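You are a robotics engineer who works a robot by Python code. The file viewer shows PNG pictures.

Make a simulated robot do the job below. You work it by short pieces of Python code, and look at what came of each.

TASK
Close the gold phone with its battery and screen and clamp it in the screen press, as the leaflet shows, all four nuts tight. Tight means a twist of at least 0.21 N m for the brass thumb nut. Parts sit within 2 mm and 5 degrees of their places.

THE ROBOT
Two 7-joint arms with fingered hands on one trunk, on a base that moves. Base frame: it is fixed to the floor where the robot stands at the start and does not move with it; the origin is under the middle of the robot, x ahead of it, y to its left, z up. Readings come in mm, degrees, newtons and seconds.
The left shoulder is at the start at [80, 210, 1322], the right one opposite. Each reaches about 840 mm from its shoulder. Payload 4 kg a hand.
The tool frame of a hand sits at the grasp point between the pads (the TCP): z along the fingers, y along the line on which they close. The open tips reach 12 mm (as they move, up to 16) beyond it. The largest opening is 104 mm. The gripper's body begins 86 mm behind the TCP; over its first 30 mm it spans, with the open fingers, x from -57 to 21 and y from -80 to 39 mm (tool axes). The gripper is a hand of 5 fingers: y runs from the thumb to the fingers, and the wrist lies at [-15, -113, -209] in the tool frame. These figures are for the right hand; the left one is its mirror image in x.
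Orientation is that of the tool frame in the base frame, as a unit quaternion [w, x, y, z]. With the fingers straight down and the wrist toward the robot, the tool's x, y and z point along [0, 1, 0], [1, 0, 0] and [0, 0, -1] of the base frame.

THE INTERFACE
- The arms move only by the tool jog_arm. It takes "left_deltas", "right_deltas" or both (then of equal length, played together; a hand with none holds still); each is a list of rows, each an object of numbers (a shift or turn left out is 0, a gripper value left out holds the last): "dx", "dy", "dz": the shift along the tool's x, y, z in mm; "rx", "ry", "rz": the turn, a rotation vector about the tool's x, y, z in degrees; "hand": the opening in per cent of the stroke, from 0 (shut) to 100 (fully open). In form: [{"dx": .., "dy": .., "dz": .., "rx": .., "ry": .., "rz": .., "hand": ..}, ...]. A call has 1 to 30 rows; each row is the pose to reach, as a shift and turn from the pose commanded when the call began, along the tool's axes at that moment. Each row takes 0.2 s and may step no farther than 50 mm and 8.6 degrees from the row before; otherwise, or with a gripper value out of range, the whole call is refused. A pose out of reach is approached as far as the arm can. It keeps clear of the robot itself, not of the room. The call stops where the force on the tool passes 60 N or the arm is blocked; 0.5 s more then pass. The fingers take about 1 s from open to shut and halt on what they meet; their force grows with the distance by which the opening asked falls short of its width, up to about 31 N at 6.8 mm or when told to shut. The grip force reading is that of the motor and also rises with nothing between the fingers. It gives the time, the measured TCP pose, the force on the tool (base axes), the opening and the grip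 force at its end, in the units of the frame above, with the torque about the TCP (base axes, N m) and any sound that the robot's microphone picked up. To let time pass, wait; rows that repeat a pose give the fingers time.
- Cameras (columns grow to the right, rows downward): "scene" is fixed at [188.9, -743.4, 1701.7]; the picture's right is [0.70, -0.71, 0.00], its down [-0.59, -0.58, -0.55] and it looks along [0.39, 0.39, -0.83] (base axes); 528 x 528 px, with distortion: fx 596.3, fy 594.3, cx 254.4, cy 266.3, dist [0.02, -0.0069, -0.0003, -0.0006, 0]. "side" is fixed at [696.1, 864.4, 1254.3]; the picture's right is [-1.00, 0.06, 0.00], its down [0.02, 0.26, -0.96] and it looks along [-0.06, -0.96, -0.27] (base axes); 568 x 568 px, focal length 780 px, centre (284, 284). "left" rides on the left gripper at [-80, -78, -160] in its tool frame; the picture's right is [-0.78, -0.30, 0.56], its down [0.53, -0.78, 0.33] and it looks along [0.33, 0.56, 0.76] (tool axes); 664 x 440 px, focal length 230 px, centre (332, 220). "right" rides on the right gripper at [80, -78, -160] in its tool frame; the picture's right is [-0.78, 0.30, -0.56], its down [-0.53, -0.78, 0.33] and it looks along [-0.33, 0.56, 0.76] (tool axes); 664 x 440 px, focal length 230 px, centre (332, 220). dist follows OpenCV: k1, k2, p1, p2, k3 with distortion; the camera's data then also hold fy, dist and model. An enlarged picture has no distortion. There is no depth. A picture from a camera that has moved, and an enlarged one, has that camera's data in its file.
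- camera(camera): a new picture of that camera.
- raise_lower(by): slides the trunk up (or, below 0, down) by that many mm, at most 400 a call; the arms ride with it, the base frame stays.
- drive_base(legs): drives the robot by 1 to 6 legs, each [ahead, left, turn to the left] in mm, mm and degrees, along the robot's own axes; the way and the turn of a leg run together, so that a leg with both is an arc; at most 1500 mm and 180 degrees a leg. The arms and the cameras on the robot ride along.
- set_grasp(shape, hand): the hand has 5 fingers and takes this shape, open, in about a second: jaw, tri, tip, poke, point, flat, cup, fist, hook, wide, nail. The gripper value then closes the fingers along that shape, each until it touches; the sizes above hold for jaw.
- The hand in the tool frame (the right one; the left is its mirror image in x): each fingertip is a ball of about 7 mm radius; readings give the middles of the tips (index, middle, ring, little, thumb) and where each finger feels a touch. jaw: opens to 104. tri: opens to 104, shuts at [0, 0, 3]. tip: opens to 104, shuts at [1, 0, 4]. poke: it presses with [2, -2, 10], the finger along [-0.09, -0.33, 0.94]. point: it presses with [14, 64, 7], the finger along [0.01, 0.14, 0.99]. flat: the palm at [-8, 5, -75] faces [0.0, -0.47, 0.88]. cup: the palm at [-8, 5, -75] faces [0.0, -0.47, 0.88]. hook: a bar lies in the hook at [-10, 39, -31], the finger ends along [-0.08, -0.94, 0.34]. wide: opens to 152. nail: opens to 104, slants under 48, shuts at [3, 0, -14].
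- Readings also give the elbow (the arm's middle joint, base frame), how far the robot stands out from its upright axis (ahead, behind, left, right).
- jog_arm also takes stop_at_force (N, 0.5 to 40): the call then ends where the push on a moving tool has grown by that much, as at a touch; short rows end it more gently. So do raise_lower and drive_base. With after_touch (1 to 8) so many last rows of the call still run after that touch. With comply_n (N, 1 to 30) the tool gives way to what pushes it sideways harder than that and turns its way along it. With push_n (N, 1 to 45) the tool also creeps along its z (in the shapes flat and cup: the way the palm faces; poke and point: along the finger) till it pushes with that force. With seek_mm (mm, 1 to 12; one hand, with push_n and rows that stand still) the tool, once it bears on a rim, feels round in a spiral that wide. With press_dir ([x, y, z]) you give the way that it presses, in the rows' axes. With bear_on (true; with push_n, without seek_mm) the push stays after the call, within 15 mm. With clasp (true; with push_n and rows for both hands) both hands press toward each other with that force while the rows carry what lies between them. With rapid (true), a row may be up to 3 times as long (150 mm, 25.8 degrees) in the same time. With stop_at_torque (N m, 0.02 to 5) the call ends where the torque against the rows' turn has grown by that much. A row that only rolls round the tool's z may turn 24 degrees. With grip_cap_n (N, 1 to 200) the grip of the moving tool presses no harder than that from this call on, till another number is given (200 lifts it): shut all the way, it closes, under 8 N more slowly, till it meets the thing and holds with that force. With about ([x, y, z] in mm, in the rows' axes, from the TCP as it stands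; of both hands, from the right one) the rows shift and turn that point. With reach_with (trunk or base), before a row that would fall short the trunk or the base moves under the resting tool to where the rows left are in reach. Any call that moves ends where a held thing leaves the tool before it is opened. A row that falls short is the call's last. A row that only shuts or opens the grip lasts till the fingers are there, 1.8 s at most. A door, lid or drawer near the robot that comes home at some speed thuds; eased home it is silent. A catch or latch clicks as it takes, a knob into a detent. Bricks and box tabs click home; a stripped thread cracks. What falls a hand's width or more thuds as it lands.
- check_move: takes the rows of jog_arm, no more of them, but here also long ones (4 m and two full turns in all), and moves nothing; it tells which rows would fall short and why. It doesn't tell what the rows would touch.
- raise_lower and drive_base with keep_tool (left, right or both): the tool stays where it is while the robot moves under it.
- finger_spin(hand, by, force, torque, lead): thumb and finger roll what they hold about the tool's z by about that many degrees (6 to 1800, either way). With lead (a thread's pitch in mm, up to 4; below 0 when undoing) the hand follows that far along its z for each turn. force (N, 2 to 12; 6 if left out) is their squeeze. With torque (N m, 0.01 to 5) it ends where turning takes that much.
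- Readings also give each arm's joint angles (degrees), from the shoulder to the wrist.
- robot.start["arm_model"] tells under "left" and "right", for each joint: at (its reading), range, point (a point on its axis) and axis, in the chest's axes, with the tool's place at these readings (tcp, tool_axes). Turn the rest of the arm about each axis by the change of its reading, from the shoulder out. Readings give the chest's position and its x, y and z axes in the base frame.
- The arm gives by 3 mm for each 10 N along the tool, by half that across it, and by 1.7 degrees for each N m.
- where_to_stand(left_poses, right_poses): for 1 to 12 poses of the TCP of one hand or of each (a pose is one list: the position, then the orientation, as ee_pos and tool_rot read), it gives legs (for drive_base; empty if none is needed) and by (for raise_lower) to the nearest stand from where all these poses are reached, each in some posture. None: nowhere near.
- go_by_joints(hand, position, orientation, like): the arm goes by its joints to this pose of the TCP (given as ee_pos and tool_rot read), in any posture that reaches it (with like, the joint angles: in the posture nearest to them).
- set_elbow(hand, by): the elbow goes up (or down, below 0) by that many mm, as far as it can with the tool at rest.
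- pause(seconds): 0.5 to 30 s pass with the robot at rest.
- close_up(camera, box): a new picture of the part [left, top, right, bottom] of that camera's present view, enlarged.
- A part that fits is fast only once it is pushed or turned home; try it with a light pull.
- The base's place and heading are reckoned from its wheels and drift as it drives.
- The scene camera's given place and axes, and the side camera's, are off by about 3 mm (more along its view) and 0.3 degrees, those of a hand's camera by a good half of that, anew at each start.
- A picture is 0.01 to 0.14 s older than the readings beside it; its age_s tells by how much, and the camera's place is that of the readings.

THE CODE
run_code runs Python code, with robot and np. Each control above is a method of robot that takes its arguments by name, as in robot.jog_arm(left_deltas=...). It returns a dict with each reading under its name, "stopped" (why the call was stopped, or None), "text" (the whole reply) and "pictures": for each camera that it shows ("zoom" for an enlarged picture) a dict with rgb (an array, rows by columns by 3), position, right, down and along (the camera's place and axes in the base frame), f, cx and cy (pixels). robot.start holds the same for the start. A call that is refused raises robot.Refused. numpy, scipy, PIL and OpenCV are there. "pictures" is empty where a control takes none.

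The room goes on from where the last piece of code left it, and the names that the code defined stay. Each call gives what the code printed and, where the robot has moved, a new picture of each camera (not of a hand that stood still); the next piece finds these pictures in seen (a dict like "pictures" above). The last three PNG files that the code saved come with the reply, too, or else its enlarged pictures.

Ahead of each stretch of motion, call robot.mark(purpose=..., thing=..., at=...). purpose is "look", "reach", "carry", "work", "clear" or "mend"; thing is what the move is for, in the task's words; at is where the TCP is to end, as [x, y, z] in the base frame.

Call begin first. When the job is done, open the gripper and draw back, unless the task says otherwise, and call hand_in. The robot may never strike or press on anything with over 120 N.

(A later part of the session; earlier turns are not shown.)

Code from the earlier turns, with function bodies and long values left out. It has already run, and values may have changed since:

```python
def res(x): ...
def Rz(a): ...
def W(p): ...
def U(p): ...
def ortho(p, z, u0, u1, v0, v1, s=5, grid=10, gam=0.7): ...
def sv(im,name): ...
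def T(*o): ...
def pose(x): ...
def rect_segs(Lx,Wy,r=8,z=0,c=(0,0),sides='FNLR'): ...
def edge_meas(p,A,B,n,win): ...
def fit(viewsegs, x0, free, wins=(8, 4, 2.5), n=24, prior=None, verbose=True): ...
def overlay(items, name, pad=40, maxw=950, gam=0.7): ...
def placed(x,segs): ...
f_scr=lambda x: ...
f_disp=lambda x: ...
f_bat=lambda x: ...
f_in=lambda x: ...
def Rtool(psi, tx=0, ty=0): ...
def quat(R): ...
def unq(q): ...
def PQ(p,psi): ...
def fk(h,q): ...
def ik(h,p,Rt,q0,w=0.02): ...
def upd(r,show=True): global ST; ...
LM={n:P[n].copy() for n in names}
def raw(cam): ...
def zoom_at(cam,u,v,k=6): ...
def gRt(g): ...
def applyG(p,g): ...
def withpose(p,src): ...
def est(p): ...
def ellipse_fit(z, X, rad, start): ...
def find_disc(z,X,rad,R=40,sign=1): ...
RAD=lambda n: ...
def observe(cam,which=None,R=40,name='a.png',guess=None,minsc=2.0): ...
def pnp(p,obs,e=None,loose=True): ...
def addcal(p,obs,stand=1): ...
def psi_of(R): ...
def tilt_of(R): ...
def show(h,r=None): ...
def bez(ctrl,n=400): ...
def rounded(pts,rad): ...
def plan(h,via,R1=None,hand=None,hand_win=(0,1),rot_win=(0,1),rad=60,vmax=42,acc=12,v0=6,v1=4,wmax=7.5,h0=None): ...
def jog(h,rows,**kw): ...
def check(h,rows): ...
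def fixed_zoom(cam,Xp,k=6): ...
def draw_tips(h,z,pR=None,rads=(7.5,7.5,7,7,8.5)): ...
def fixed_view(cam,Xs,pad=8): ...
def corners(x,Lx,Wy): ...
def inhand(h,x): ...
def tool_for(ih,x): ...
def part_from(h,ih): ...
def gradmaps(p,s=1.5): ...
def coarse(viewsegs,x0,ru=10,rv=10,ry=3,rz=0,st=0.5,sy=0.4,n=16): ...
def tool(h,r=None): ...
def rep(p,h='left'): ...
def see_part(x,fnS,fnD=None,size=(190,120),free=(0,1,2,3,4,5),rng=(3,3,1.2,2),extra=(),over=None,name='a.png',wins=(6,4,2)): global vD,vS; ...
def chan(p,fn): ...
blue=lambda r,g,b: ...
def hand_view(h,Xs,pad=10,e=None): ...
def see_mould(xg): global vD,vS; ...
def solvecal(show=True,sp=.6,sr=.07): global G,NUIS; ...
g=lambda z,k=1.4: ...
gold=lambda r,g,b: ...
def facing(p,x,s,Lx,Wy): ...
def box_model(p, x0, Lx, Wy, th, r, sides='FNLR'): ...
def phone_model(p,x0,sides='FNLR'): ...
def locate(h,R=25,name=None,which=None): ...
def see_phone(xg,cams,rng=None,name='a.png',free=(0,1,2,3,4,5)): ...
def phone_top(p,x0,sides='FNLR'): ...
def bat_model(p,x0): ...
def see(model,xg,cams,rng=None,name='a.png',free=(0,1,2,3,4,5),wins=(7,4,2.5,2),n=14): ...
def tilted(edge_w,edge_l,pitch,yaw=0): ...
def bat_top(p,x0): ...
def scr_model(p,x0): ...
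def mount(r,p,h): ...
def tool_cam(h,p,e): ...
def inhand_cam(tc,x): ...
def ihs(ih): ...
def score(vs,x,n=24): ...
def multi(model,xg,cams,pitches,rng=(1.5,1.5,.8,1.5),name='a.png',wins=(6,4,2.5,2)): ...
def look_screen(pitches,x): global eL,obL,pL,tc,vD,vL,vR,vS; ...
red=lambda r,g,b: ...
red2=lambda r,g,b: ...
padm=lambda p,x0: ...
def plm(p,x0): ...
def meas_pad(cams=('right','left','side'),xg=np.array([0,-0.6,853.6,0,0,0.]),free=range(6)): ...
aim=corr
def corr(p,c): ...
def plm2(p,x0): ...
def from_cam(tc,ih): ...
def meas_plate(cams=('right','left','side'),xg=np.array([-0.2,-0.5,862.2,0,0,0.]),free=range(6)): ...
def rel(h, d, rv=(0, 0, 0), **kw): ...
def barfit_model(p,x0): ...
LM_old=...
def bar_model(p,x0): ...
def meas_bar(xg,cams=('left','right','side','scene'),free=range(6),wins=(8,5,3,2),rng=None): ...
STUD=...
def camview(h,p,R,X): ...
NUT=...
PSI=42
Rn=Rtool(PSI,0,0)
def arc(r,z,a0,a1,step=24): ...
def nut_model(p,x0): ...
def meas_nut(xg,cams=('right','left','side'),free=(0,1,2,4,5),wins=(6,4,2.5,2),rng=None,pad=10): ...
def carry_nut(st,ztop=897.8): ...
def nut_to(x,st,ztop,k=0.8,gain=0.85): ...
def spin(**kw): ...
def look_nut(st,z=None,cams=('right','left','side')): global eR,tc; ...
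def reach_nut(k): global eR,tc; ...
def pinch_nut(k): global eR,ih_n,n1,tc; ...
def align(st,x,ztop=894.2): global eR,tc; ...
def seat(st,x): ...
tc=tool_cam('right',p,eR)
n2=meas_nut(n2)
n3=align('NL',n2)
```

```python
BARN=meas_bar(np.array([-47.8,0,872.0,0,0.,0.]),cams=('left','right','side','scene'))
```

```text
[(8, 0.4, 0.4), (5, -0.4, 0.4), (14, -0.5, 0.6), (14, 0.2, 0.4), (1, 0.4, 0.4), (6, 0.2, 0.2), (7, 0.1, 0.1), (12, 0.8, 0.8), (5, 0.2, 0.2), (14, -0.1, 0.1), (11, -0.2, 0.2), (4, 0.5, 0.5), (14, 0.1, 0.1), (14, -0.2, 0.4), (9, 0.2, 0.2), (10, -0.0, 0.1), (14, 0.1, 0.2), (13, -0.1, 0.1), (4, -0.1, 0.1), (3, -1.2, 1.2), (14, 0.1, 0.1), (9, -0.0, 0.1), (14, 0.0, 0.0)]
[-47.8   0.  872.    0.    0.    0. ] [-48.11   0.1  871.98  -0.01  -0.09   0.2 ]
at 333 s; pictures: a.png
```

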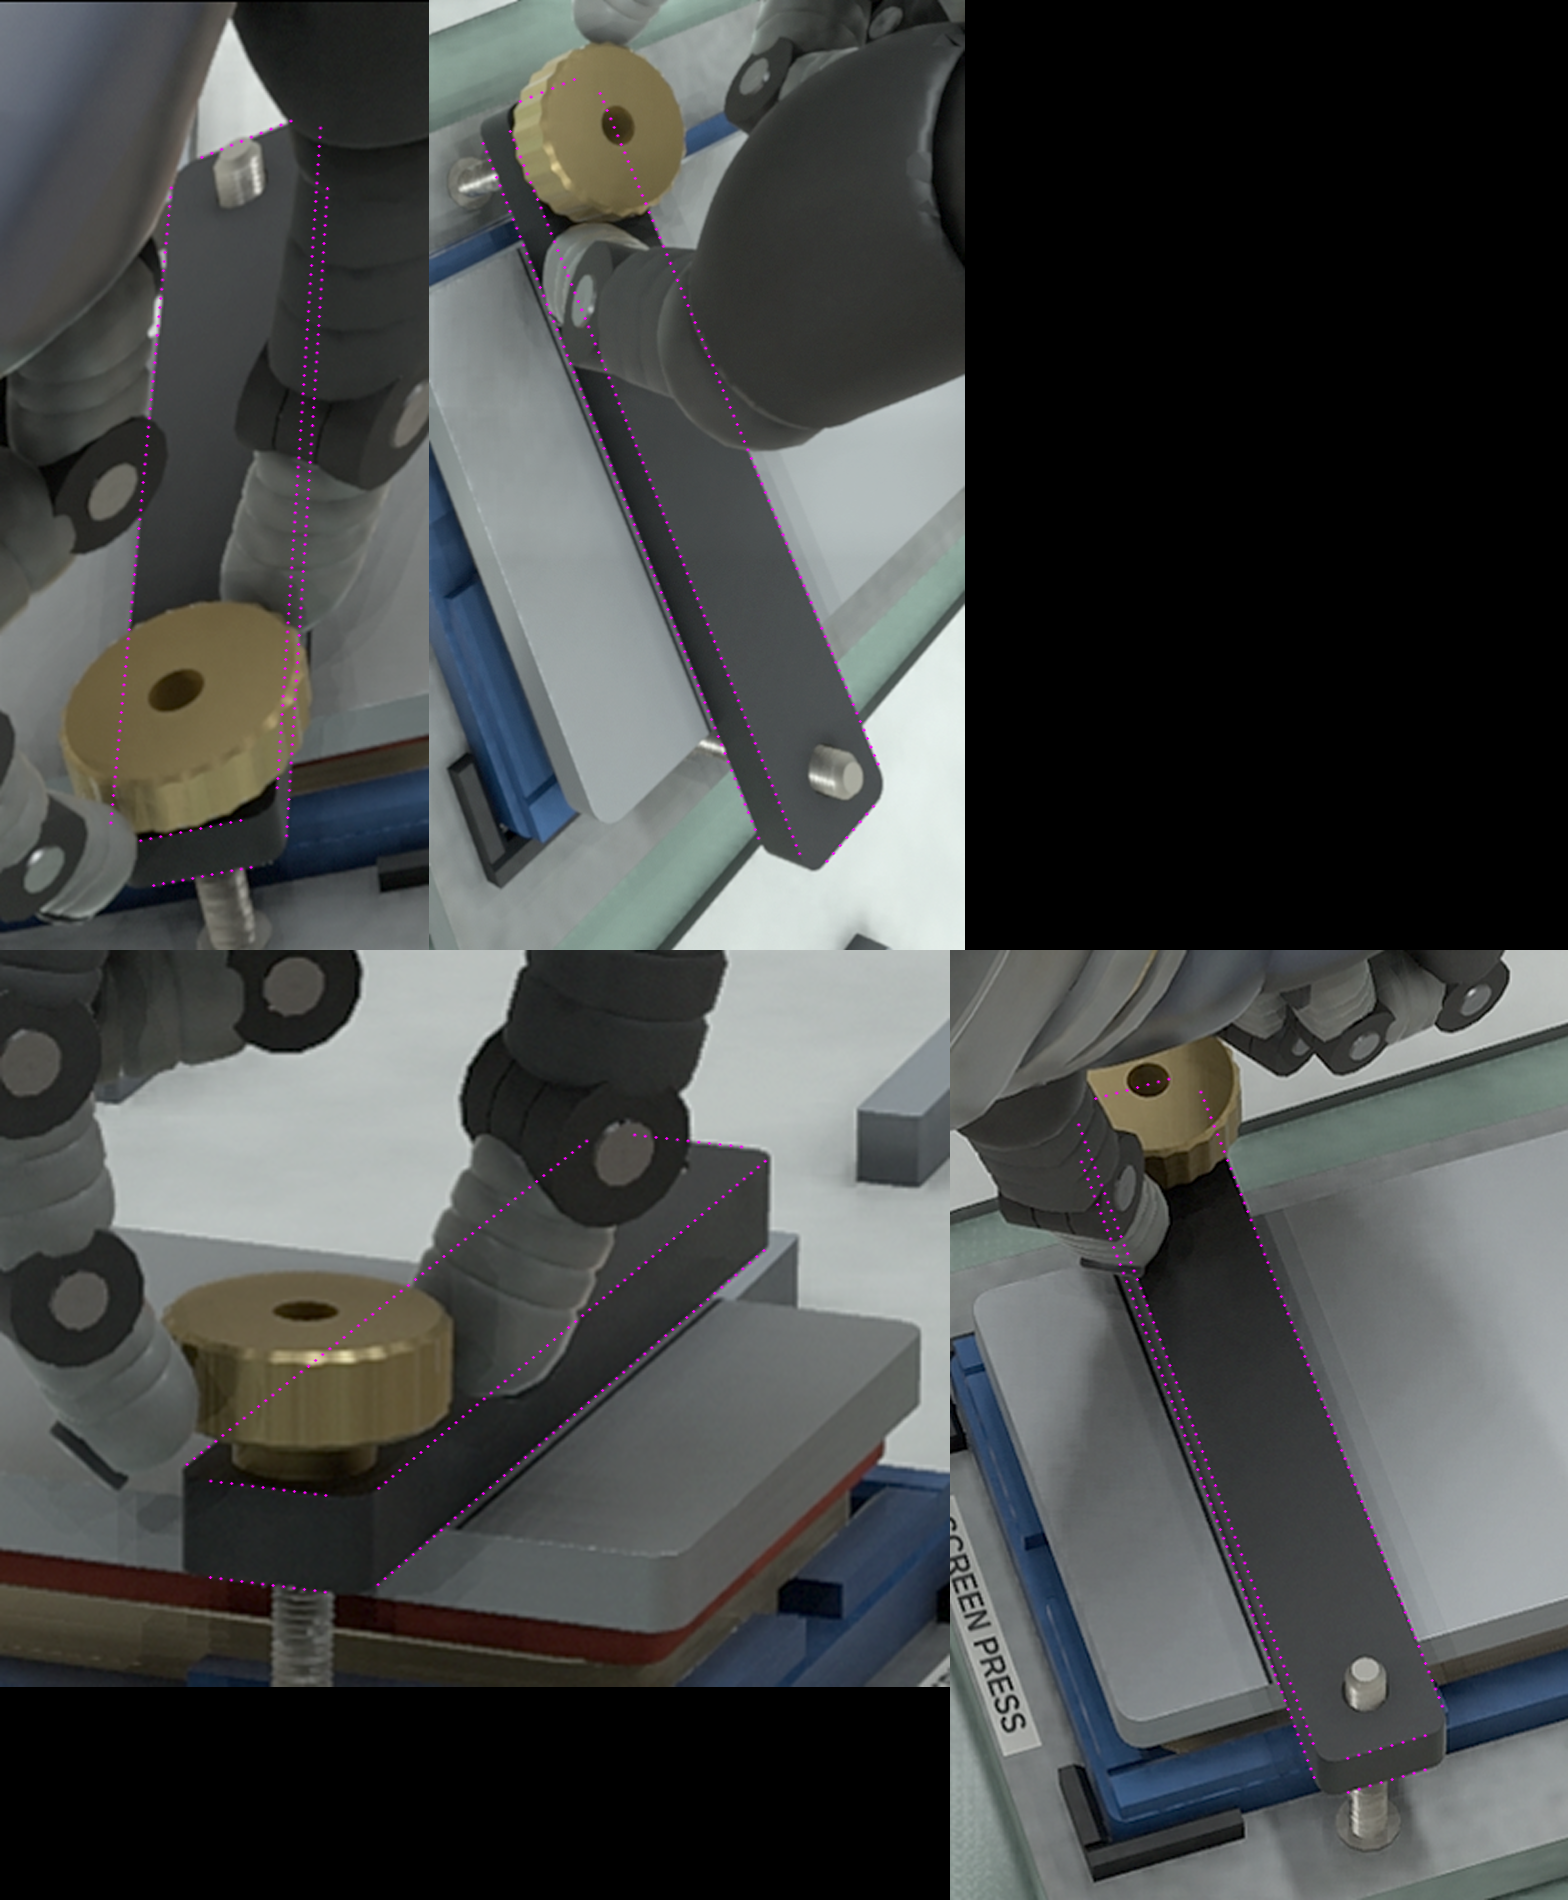

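```python
LM['N7']=W(np.r_[-48.08,53.08,887.0])
reach_nut('N4')
n0=meas_nut(np.r_[NUT['N4'],0,0,0])
```

```text
17
right t 336.8 tcp [ 165.93 -330.21  841.81] psi 42.18 tilt [0.04 0.23] F [ 0.13 -0.72 -0.3 ] T [ 0.03 -0.01  0.05] gap 42.3 grip 0.1 stop None
   tips [[0.5, 28.1, 4.1], [-8.8, -3.0, -47.0], [-24.7, -7.6, -54.8], [-35.3, -7.5, -60.8], [0.8, -29.0, 3.4]] q [30.1, 44.4, -13.3, 34.5, 46.5, -65.4, -76.9] {}
    ["right joints allow a turn about the tool's z of: [140.0, -20.0]"]
pnp right [ 0.64 -0.01 -0.82  0.12  0.04  0.  ] sd [5.48 5.63 5.22 1.36 1.57 0.41] {'N4': 0.0, 'TR_fl': 0.0}
[ 165.74 -330.75  842.55] 42.15153140030143 [0.12 0.12] off [ 0.94 -0.9   4.75]
nut [ 164.7  -329.28  838.17    0.      0.      0.  ] [ 164.57 -329.2   838.28    0.     -0.38   -0.32]
at 337 s; pictures: scene, right, side, a.png
```

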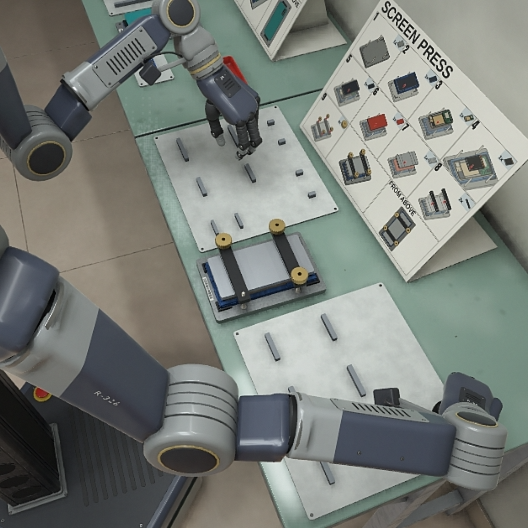

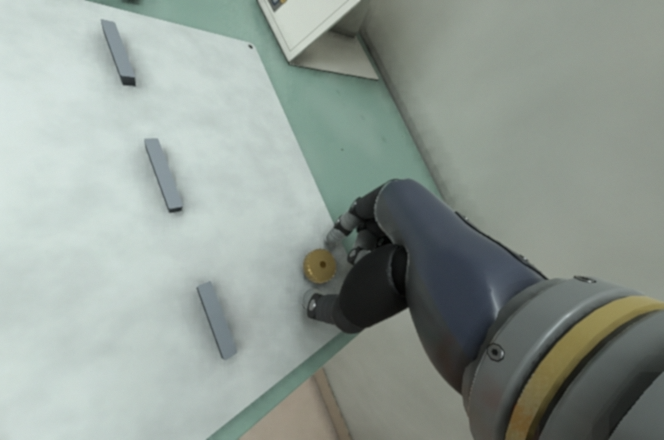

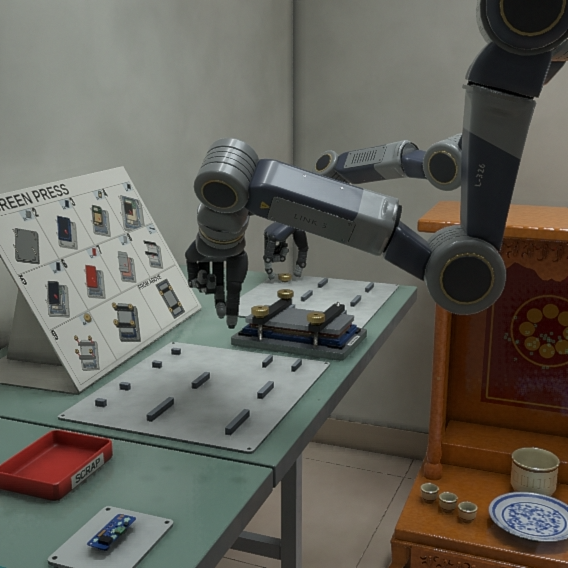

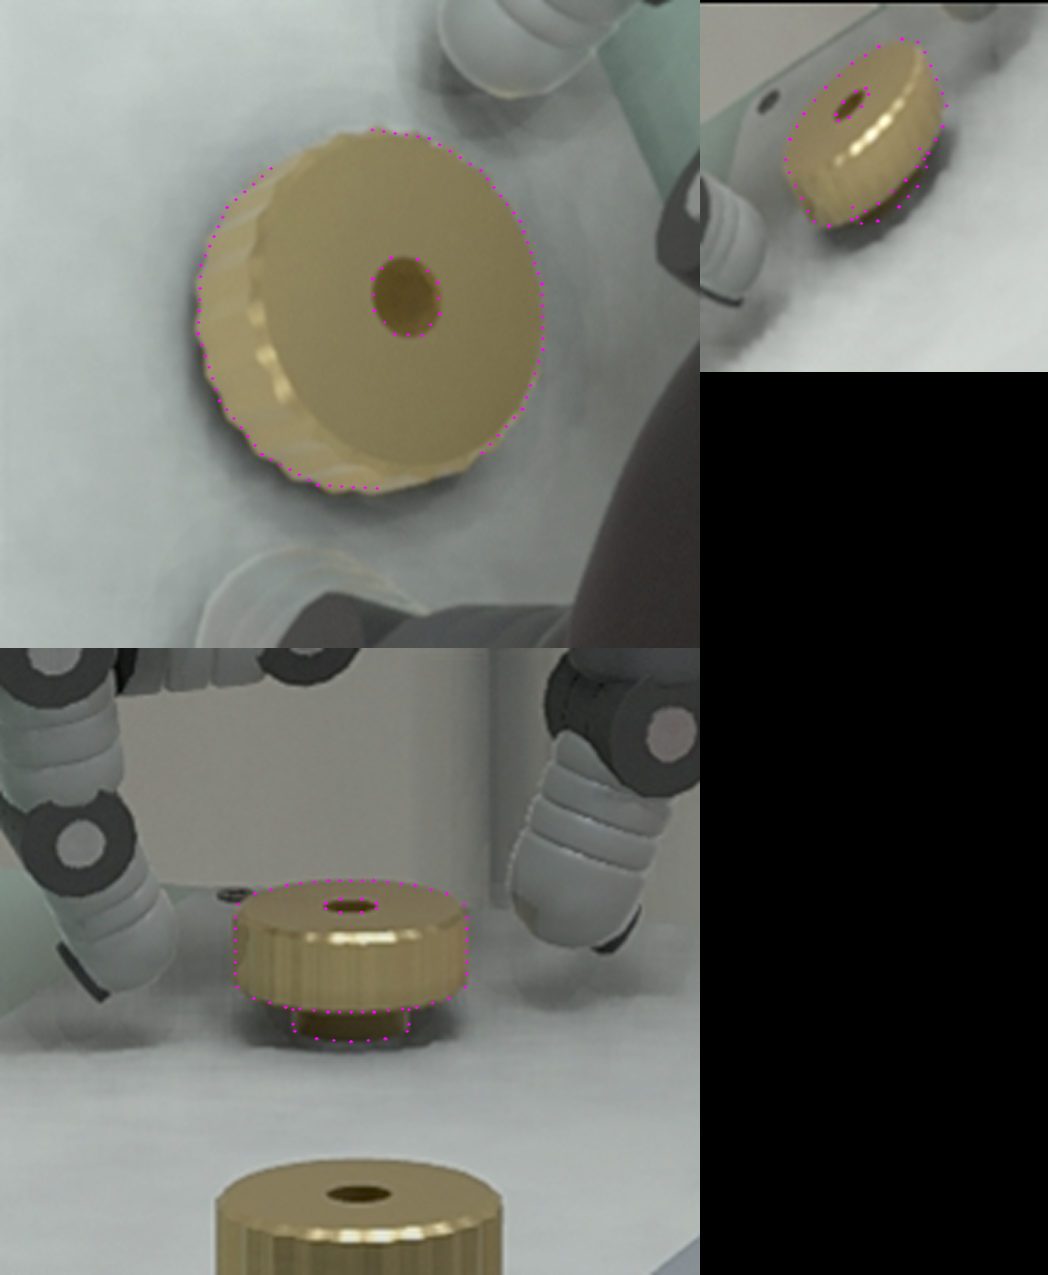

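```python
k='N4'
pt,Rt_=aim('right',tc,np.r_[(NUT[k]-Rn@np.array([0.5,0.5,0]))[:2],837.7],Rtool(PSI,-0.4,0))
rows=plan('right',[pt],Rt_,vmax=3,acc=2,v0=2.5,v1=1,hand=35)
last=dict(rows[-1]); rows+= [dict(last,hand=31),dict(last,hand=18)]
r=jog('right',rows,grip_cap_n=10)
p,obs,eR=locate('right'); tc=tool_cam('right',p,eR); print(tc[0], psi_of(tc[1]), tilt_of(tc[1]))
LM_old[k]=LM.pop(k)
n1=meas_nut(np.r_[NUT[k],0,0,0]); ih_n=inhand_cam(tc,n1); print(ih_n[0])
```

```text
right t 338.7 tcp [ 164.19 -329.17  837.81] psi 42.18 tilt [0.13 0.09] F [-0.94 -0.35  0.6 ] T [-0.   -0.01  0.  ] gap 23.5 grip 10.1 stop None
   tips [[1.1, 18.1, 3.8], [-9.0, -3.8, -52.0], [-24.7, -7.2, -60.0], [-36.4, -7.5, -66.0], [0.1, -18.9, 3.3]] q [30.0, 44.1, -13.2, 34.0, 46.6, -64.7, -77.4] {'right_touch': [[1.3, 13.6, 3.7], None, None, None, [-1.1, -14.1, 3.1]]}
    ["right joints allow a turn about the tool's z of: [140.0, -20.0]"]
pnp right [ 0.43  0.1   0.41 -0.07  0.08 -0.03] sd [5.46 5.59 5.16 1.36 1.58 0.41] {'N4': 0.0, 'TR_fl': 0.0}
[ 164.39 -329.44  837.54] 42.115687676475176 [ 0.31 -0.07]
nut [ 164.7  -329.28  838.17    0.      0.      0.  ] [ 164.37 -329.2   838.4     0.     -0.9    -0.08]
[ 0.19  0.15 -0.85]
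at 339 s; pictures: scene, right, side, a.png
```

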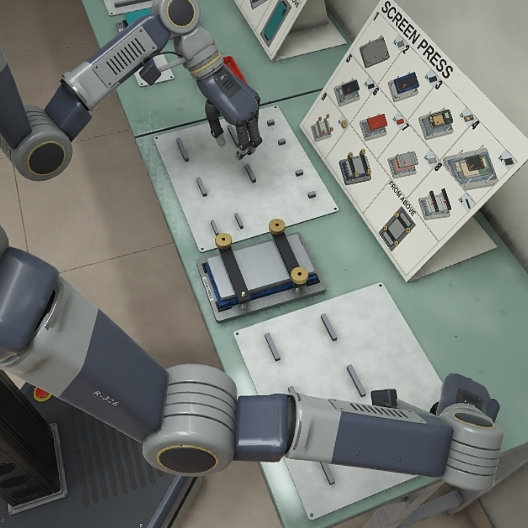

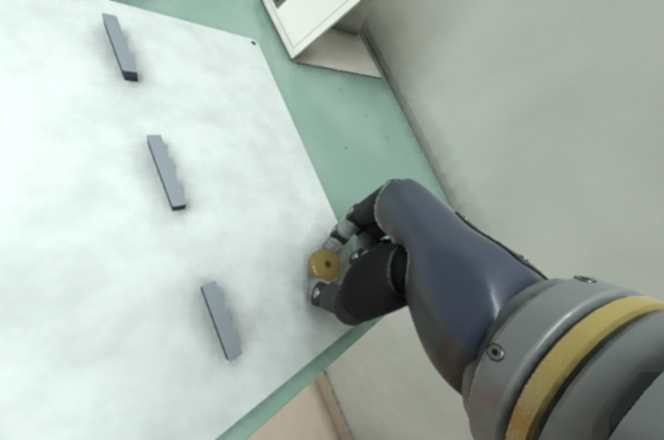

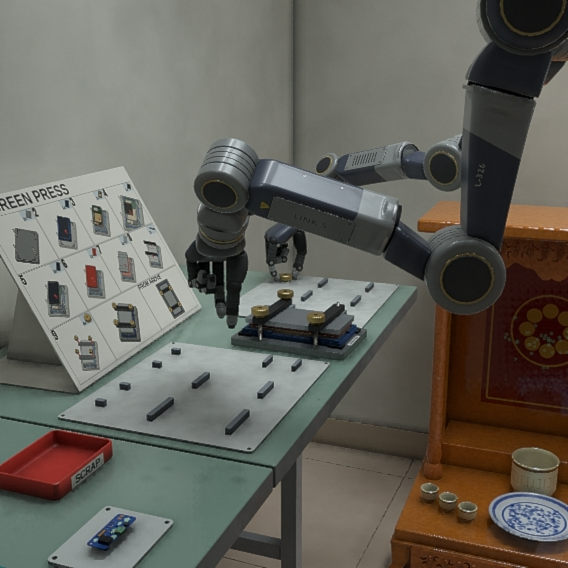

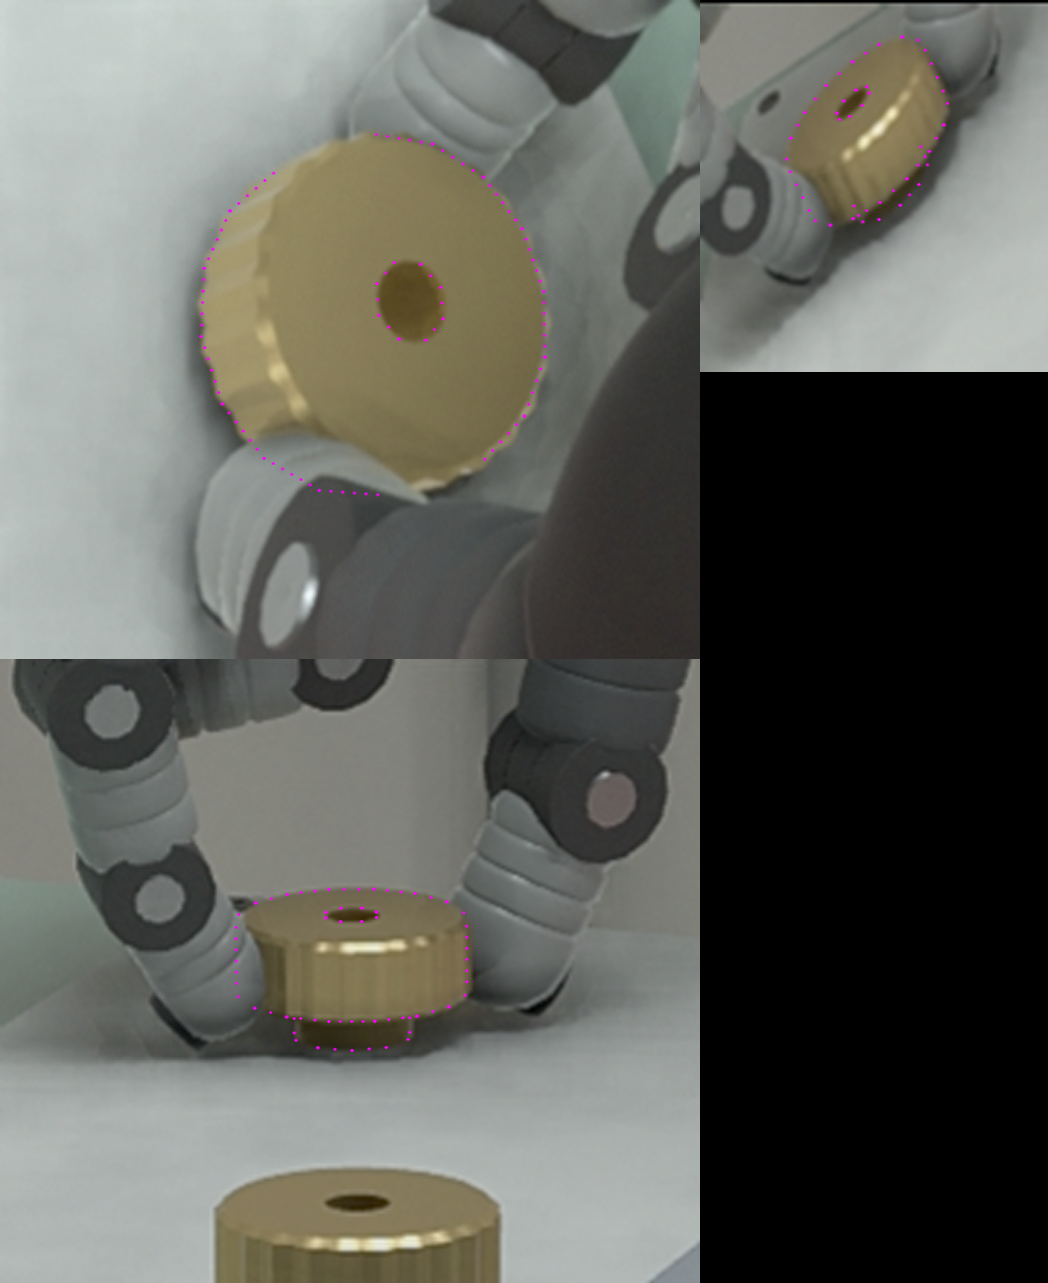

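```python
LM_old['NR']=LM.pop('NR')
r=carry_nut('NR',898)
p,obs,eR=locate('right'); tc=tool_cam('right',p,eR); print(tc[0], psi_of(tc[1]), tilt_of(tc[1]))
p,obs,eL=locate('left')
xg=from_cam(tc,ih_n)
n2=meas_nut(xg,rng=(1,1,0,1))
_=nut_to(n2,'NR',894.3)
```

```text
16
right t 342.3 tcp [-46.06 -51.96 896.61] psi 42.09 tilt [0.33 0.52] F [-0.63 -0.31  0.8 ] T [-0.02 -0.02  0.  ] gap 24.0 grip 9.8 stop None
   tips [[1.1, 18.1, 3.8], [-8.9, -2.6, -58.4], [-25.1, -3.8, -64.9], [-37.0, -6.1, -70.4], [0.4, -19.1, 3.3]] q [15.7, -6.9, -28.2, 107.6, 16.2, -69.1, -32.3] {'right_touch': [[1.0, 13.1, 4.1], None, None, None, [0.4, -13.8, 3.1]]}
    ["right joints allow a turn about the tool's z of: [100.0, -200.0]"]
pnp right [-0.69 -0.34  0.66  0.01 -0.15 -0.12] sd [0.28 0.27 0.13 0.05 0.06 0.03] {'TL_fl': 26.0, 'TL_fr': 2.8, 'TL_nr': 1.5, 'TR_nl': 0.2, 'N5': 13.7, 'N6': 1.6, 'N7': 0.1}
[-46.48 -51.97 897.55] 42.2450584723671 [0.22 0.47]
pnp left [ 0.63  0.68 -0.26  0.11 -0.03 -0.17] sd [0.19 0.12 0.07 0.01 0.03 0.01] {'TL_fl': 0.1, 'TL_nr': 0.2, 'TR_fl': 0.1, 'TR_fr': 0.1, 'TR_nl': 0.3, 'N5': 0.1, 'N6': 0.2, 'N7': 0.2}
nut [-46.5  -51.74 898.4    0.13  -0.35   0.01] [-46.95 -51.1  898.53   0.13   0.13   0.81]
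hub offset [0.84 1.98] z above tip 5.083259681234836
at 342 s; pictures: scene, right, side, a.png
```

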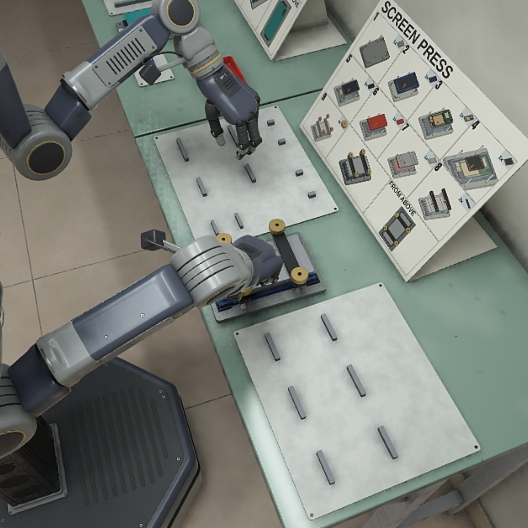

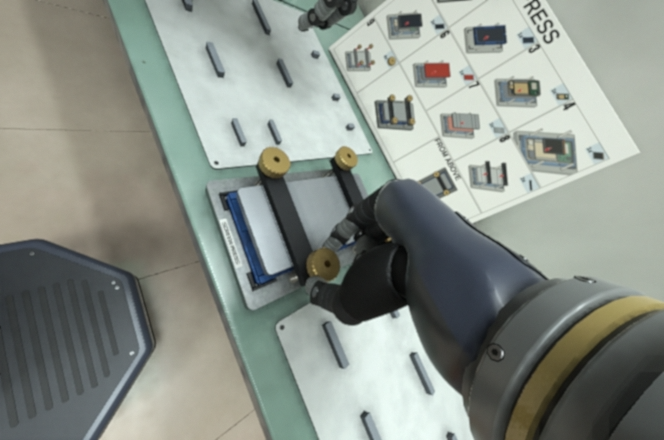

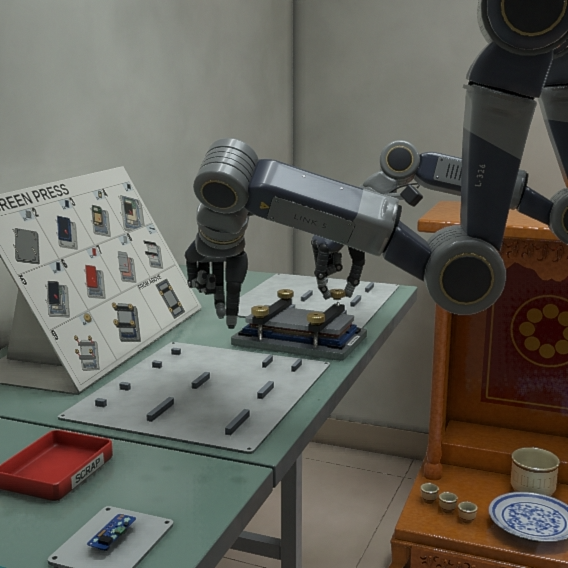

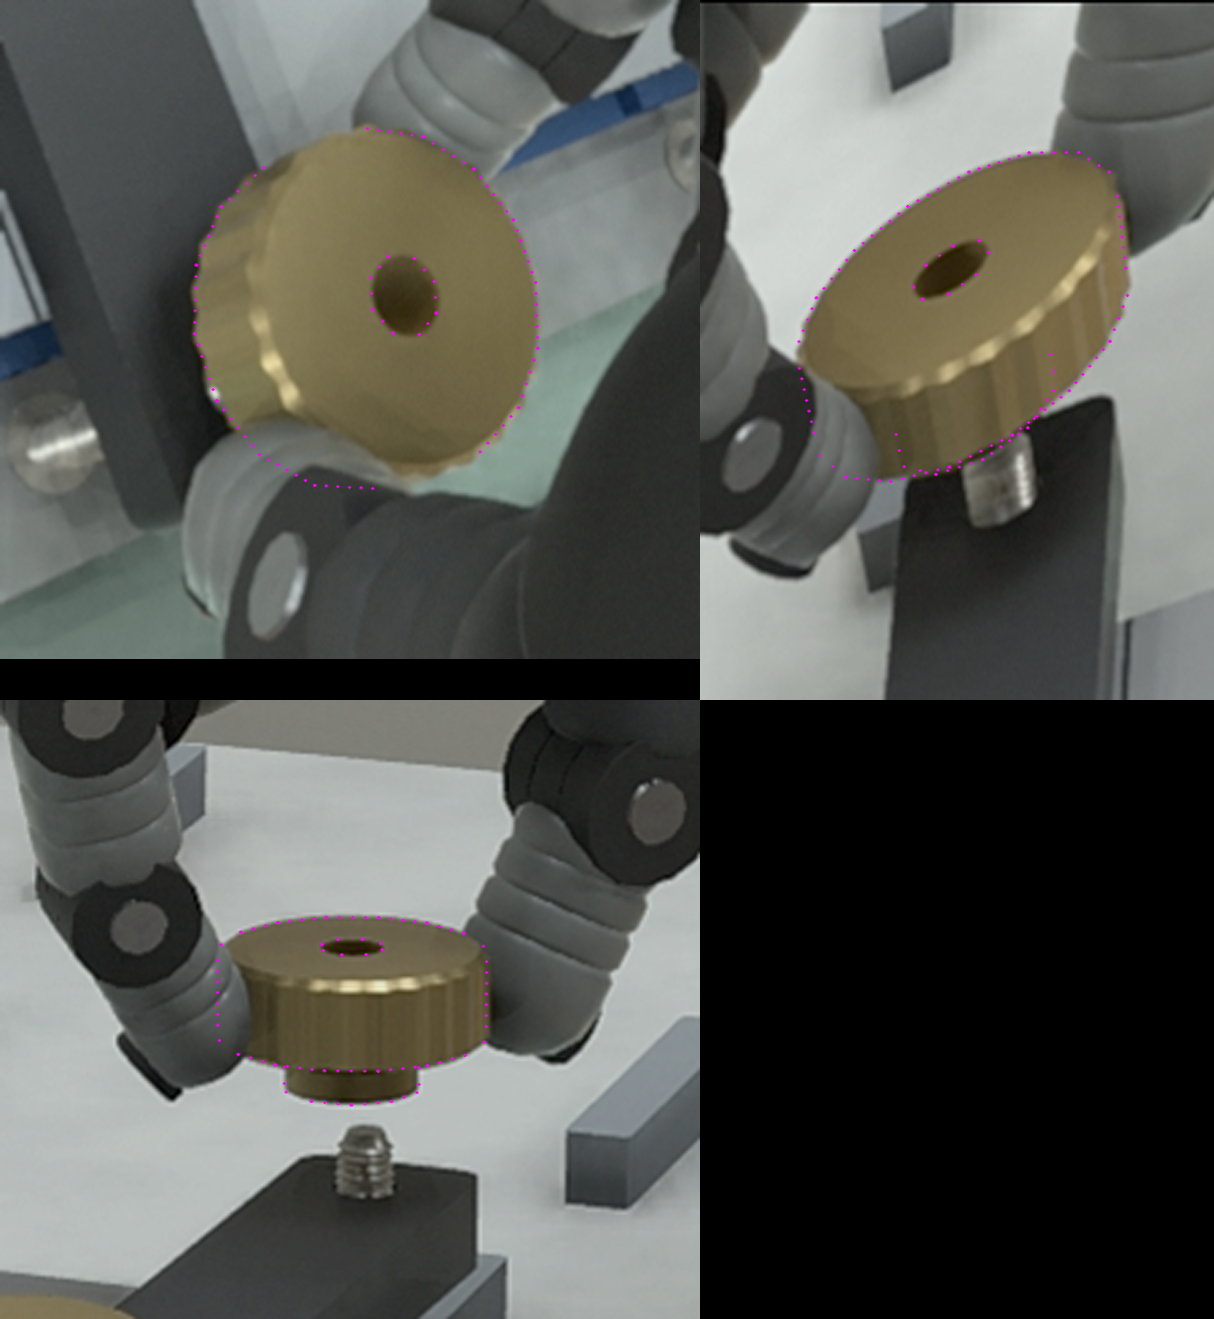

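```python
_locate=locate
GOOD={'right':None}
def locate(h,R=25,name=None,which=None):
    p,ob=observe(h,name=name,minsc=3.2,R=R,which=which or GOOD.get(h)); e,ob=pnp(p,ob); return p,ob,e
GOOD['right']=['TL_fr','TL_nr','TR_nl','N6','N7']
p,obs,eR=locate('right'); tc=tool_cam('right',p,eR); print(tc[0], psi_of(tc[1]), tilt_of(tc[1]))
n2=meas_nut(n2)
_=nut_to(n2,'NR',894.3)
```

```text
pnp right [-1.42 -0.33  0.44  0.01  0.05 -0.09] sd [0.23 0.27 0.11 0.05 0.05 0.04] {'TL_fr': 0.1, 'TL_nr': 0.2, 'TR_nl': 0.2, 'N6': 0.2, 'N7': 0.3}
[-46.69 -51.98 897.64] 42.15083104021144 [0.39 0.45]
nut [-46.95 -51.1  898.53   0.13   0.13   0.81] [-46.97 -51.09 898.53   0.13   0.15   0.76]
hub offset [0.83 1.99] z above tip 5.076520683566173
at 342 s; pictures: a.png
```

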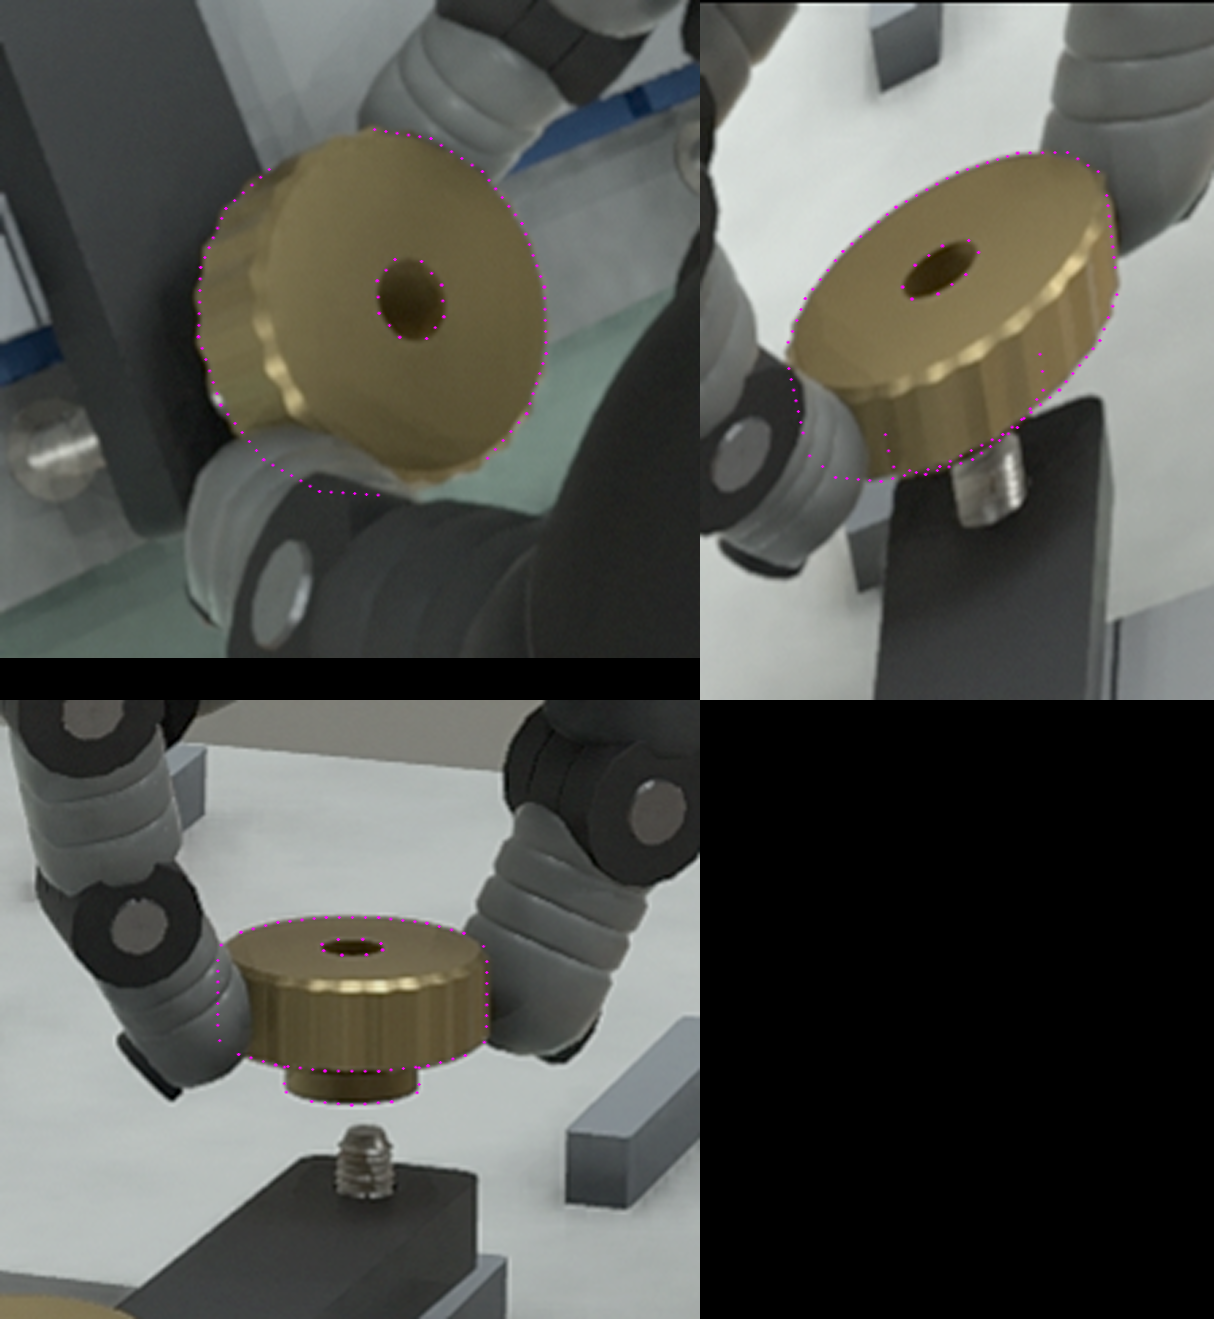

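```python
n3=align('NR',n2)
```

```text
hub offset [0.83 1.99] z above tip 5.076520683566173
right t 343.3 tcp [-46.82 -52.67 893.71] psi 41.61 tilt [0.88 0.3 ] F [-0.4  -0.09 -0.6 ] T [ 0.   -0.01  0.01] gap 23.4 grip 9.8 stop None
   tips [[1.1, 18.1, 3.8], [-8.9, -2.6, -58.4], [-25.1, -3.8, -64.9], [-37.0, -6.1, -70.4], [0.2, -19.2, 2.9]] q [15.8, -7.9, -27.9, 107.5, 15.7, -67.7, -32.8] {'right_touch': [[1.0, 13.9, 4.1], None, None, None, [-0.9, -14.1, 2.9]]}
    ["right joints allow a turn about the tool's z of: [100.0, -200.0]"]
pnp right [-0.58 -0.08 -0.28  0.03  0.07 -0.02] sd [0.22 0.26 0.11 0.05 0.05 0.03] {'TL_fr': 0.1, 'TL_nr': 0.2, 'TR_nl': 0.2, 'N6': 0.2, 'N7': 0.3}
[-47.74 -53.49 893.8 ] 41.66453172653218 [0.86 0.29]
nut [-48.   -53.05 894.2    0.     0.     0.  ] [-47.84 -52.94 894.58   0.     0.09   0.31]
hub offset [0.08 0.13] z above tip 1.1327603381329254
at 343 s; pictures: scene, right, side, a.png
```

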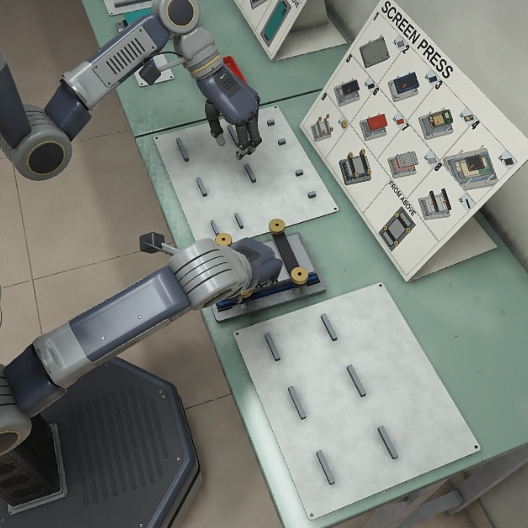

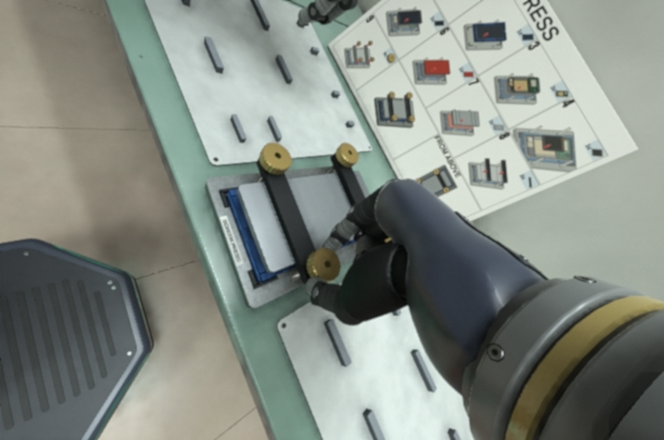

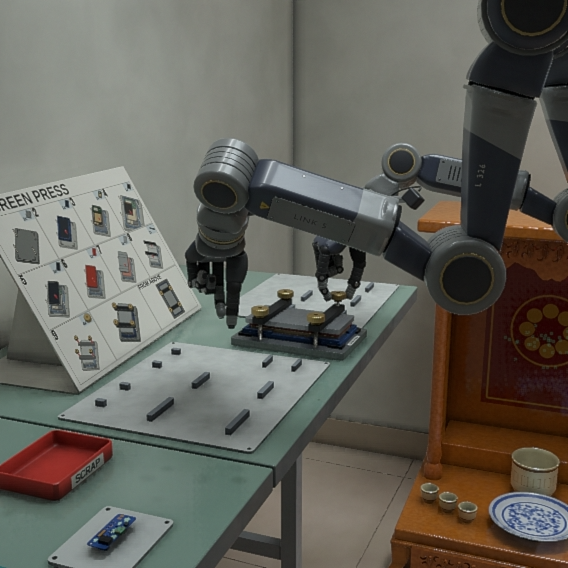

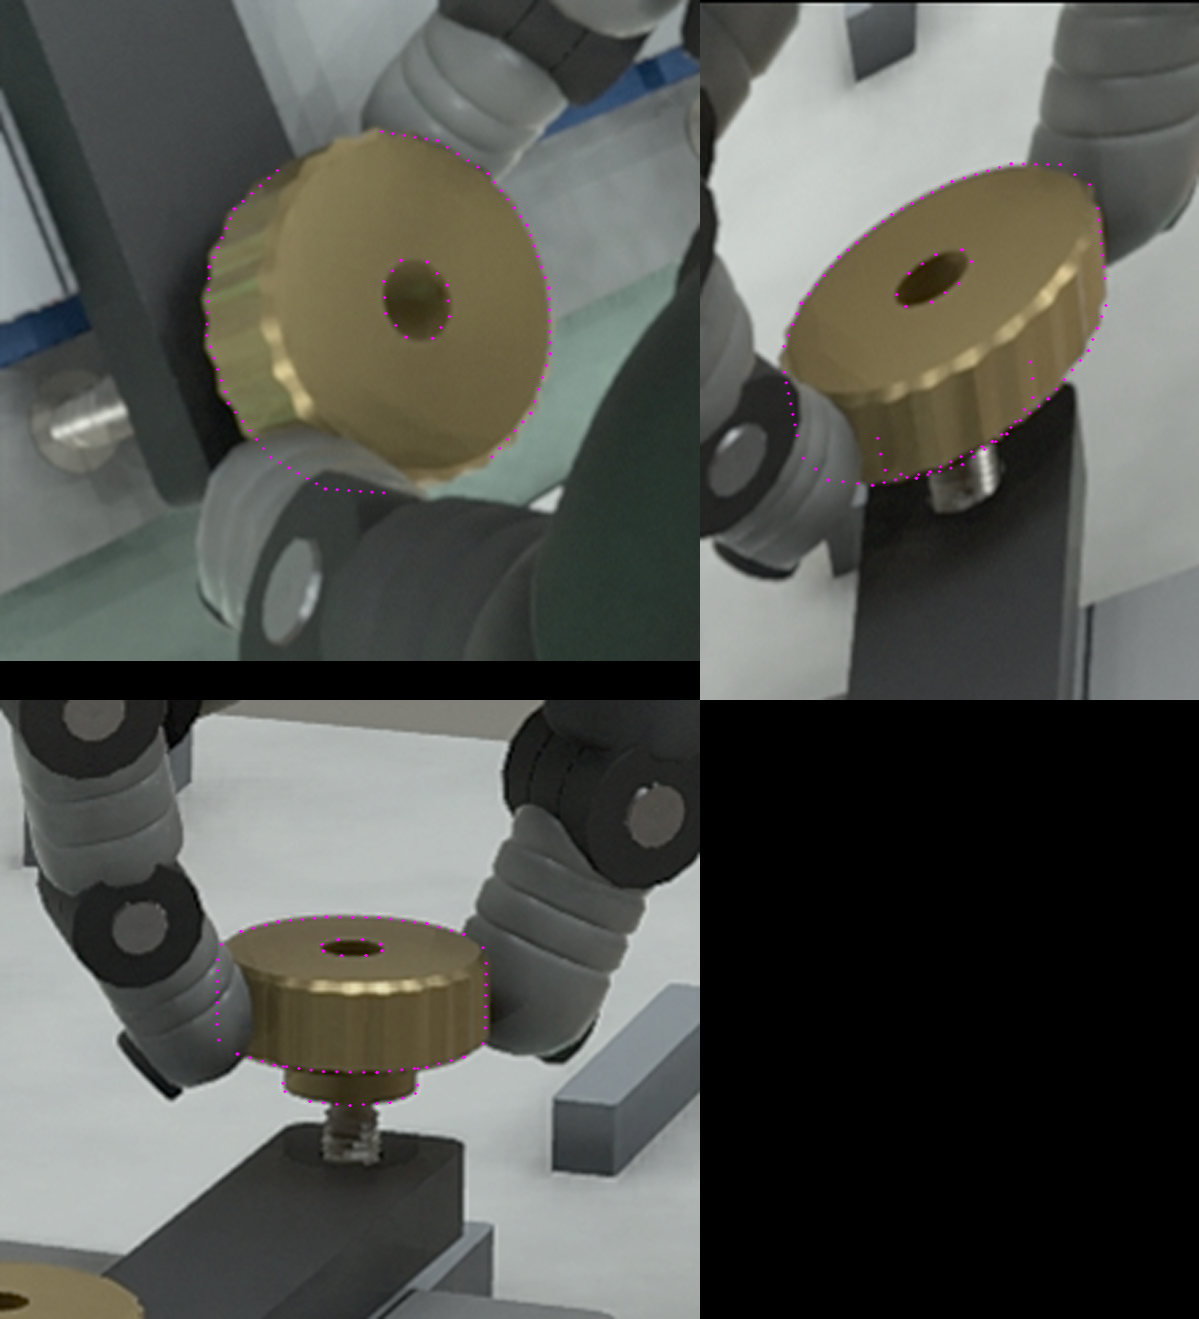

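```python
n4=seat('NR',n3)
```

```text
right t 345.0 tcp [-47.18 -52.18 889.71] psi 41.61 tilt [0.88 0.3 ] F [-0.22  0.22 -0.3 ] T [0.03 0.04 0.03] gap 23.4 grip 10.1 stop None
   tips [[1.1, 18.1, 3.8], [-8.9, -2.6, -58.4], [-25.1, -3.8, -64.9], [-37.0, -6.1, -70.4], [0.2, -19.2, 2.9]] q [15.7, -8.2, -27.8, 106.8, 15.7, -66.8, -33.2] {'right_touch': [[1.5, 13.6, 4.1], None, None, None, [-0.2, -14.0, 3.6]]}
    ["right joints allow a turn about the tool's z of: [100.0, -200.0]"]
pnp right [-0.68  0.4  -0.32  0.02  0.17 -0.03] sd [0.21 0.26 0.11 0.05 0.05 0.03] {'TL_fr': 0.1, 'TL_nr': 0.2, 'TR_nl': 0.2, 'N6': 0.2, 'N7': 0.3}
[-47.95 -53.31 889.3 ] 41.678214466145754 [0.85 0.26]
nut [-48.   -53.05 890.4    0.     0.     0.  ] [-48.08 -52.88 890.34   0.    -0.27   0.05]
at 345 s; pictures: scene, right, side, a.png
```

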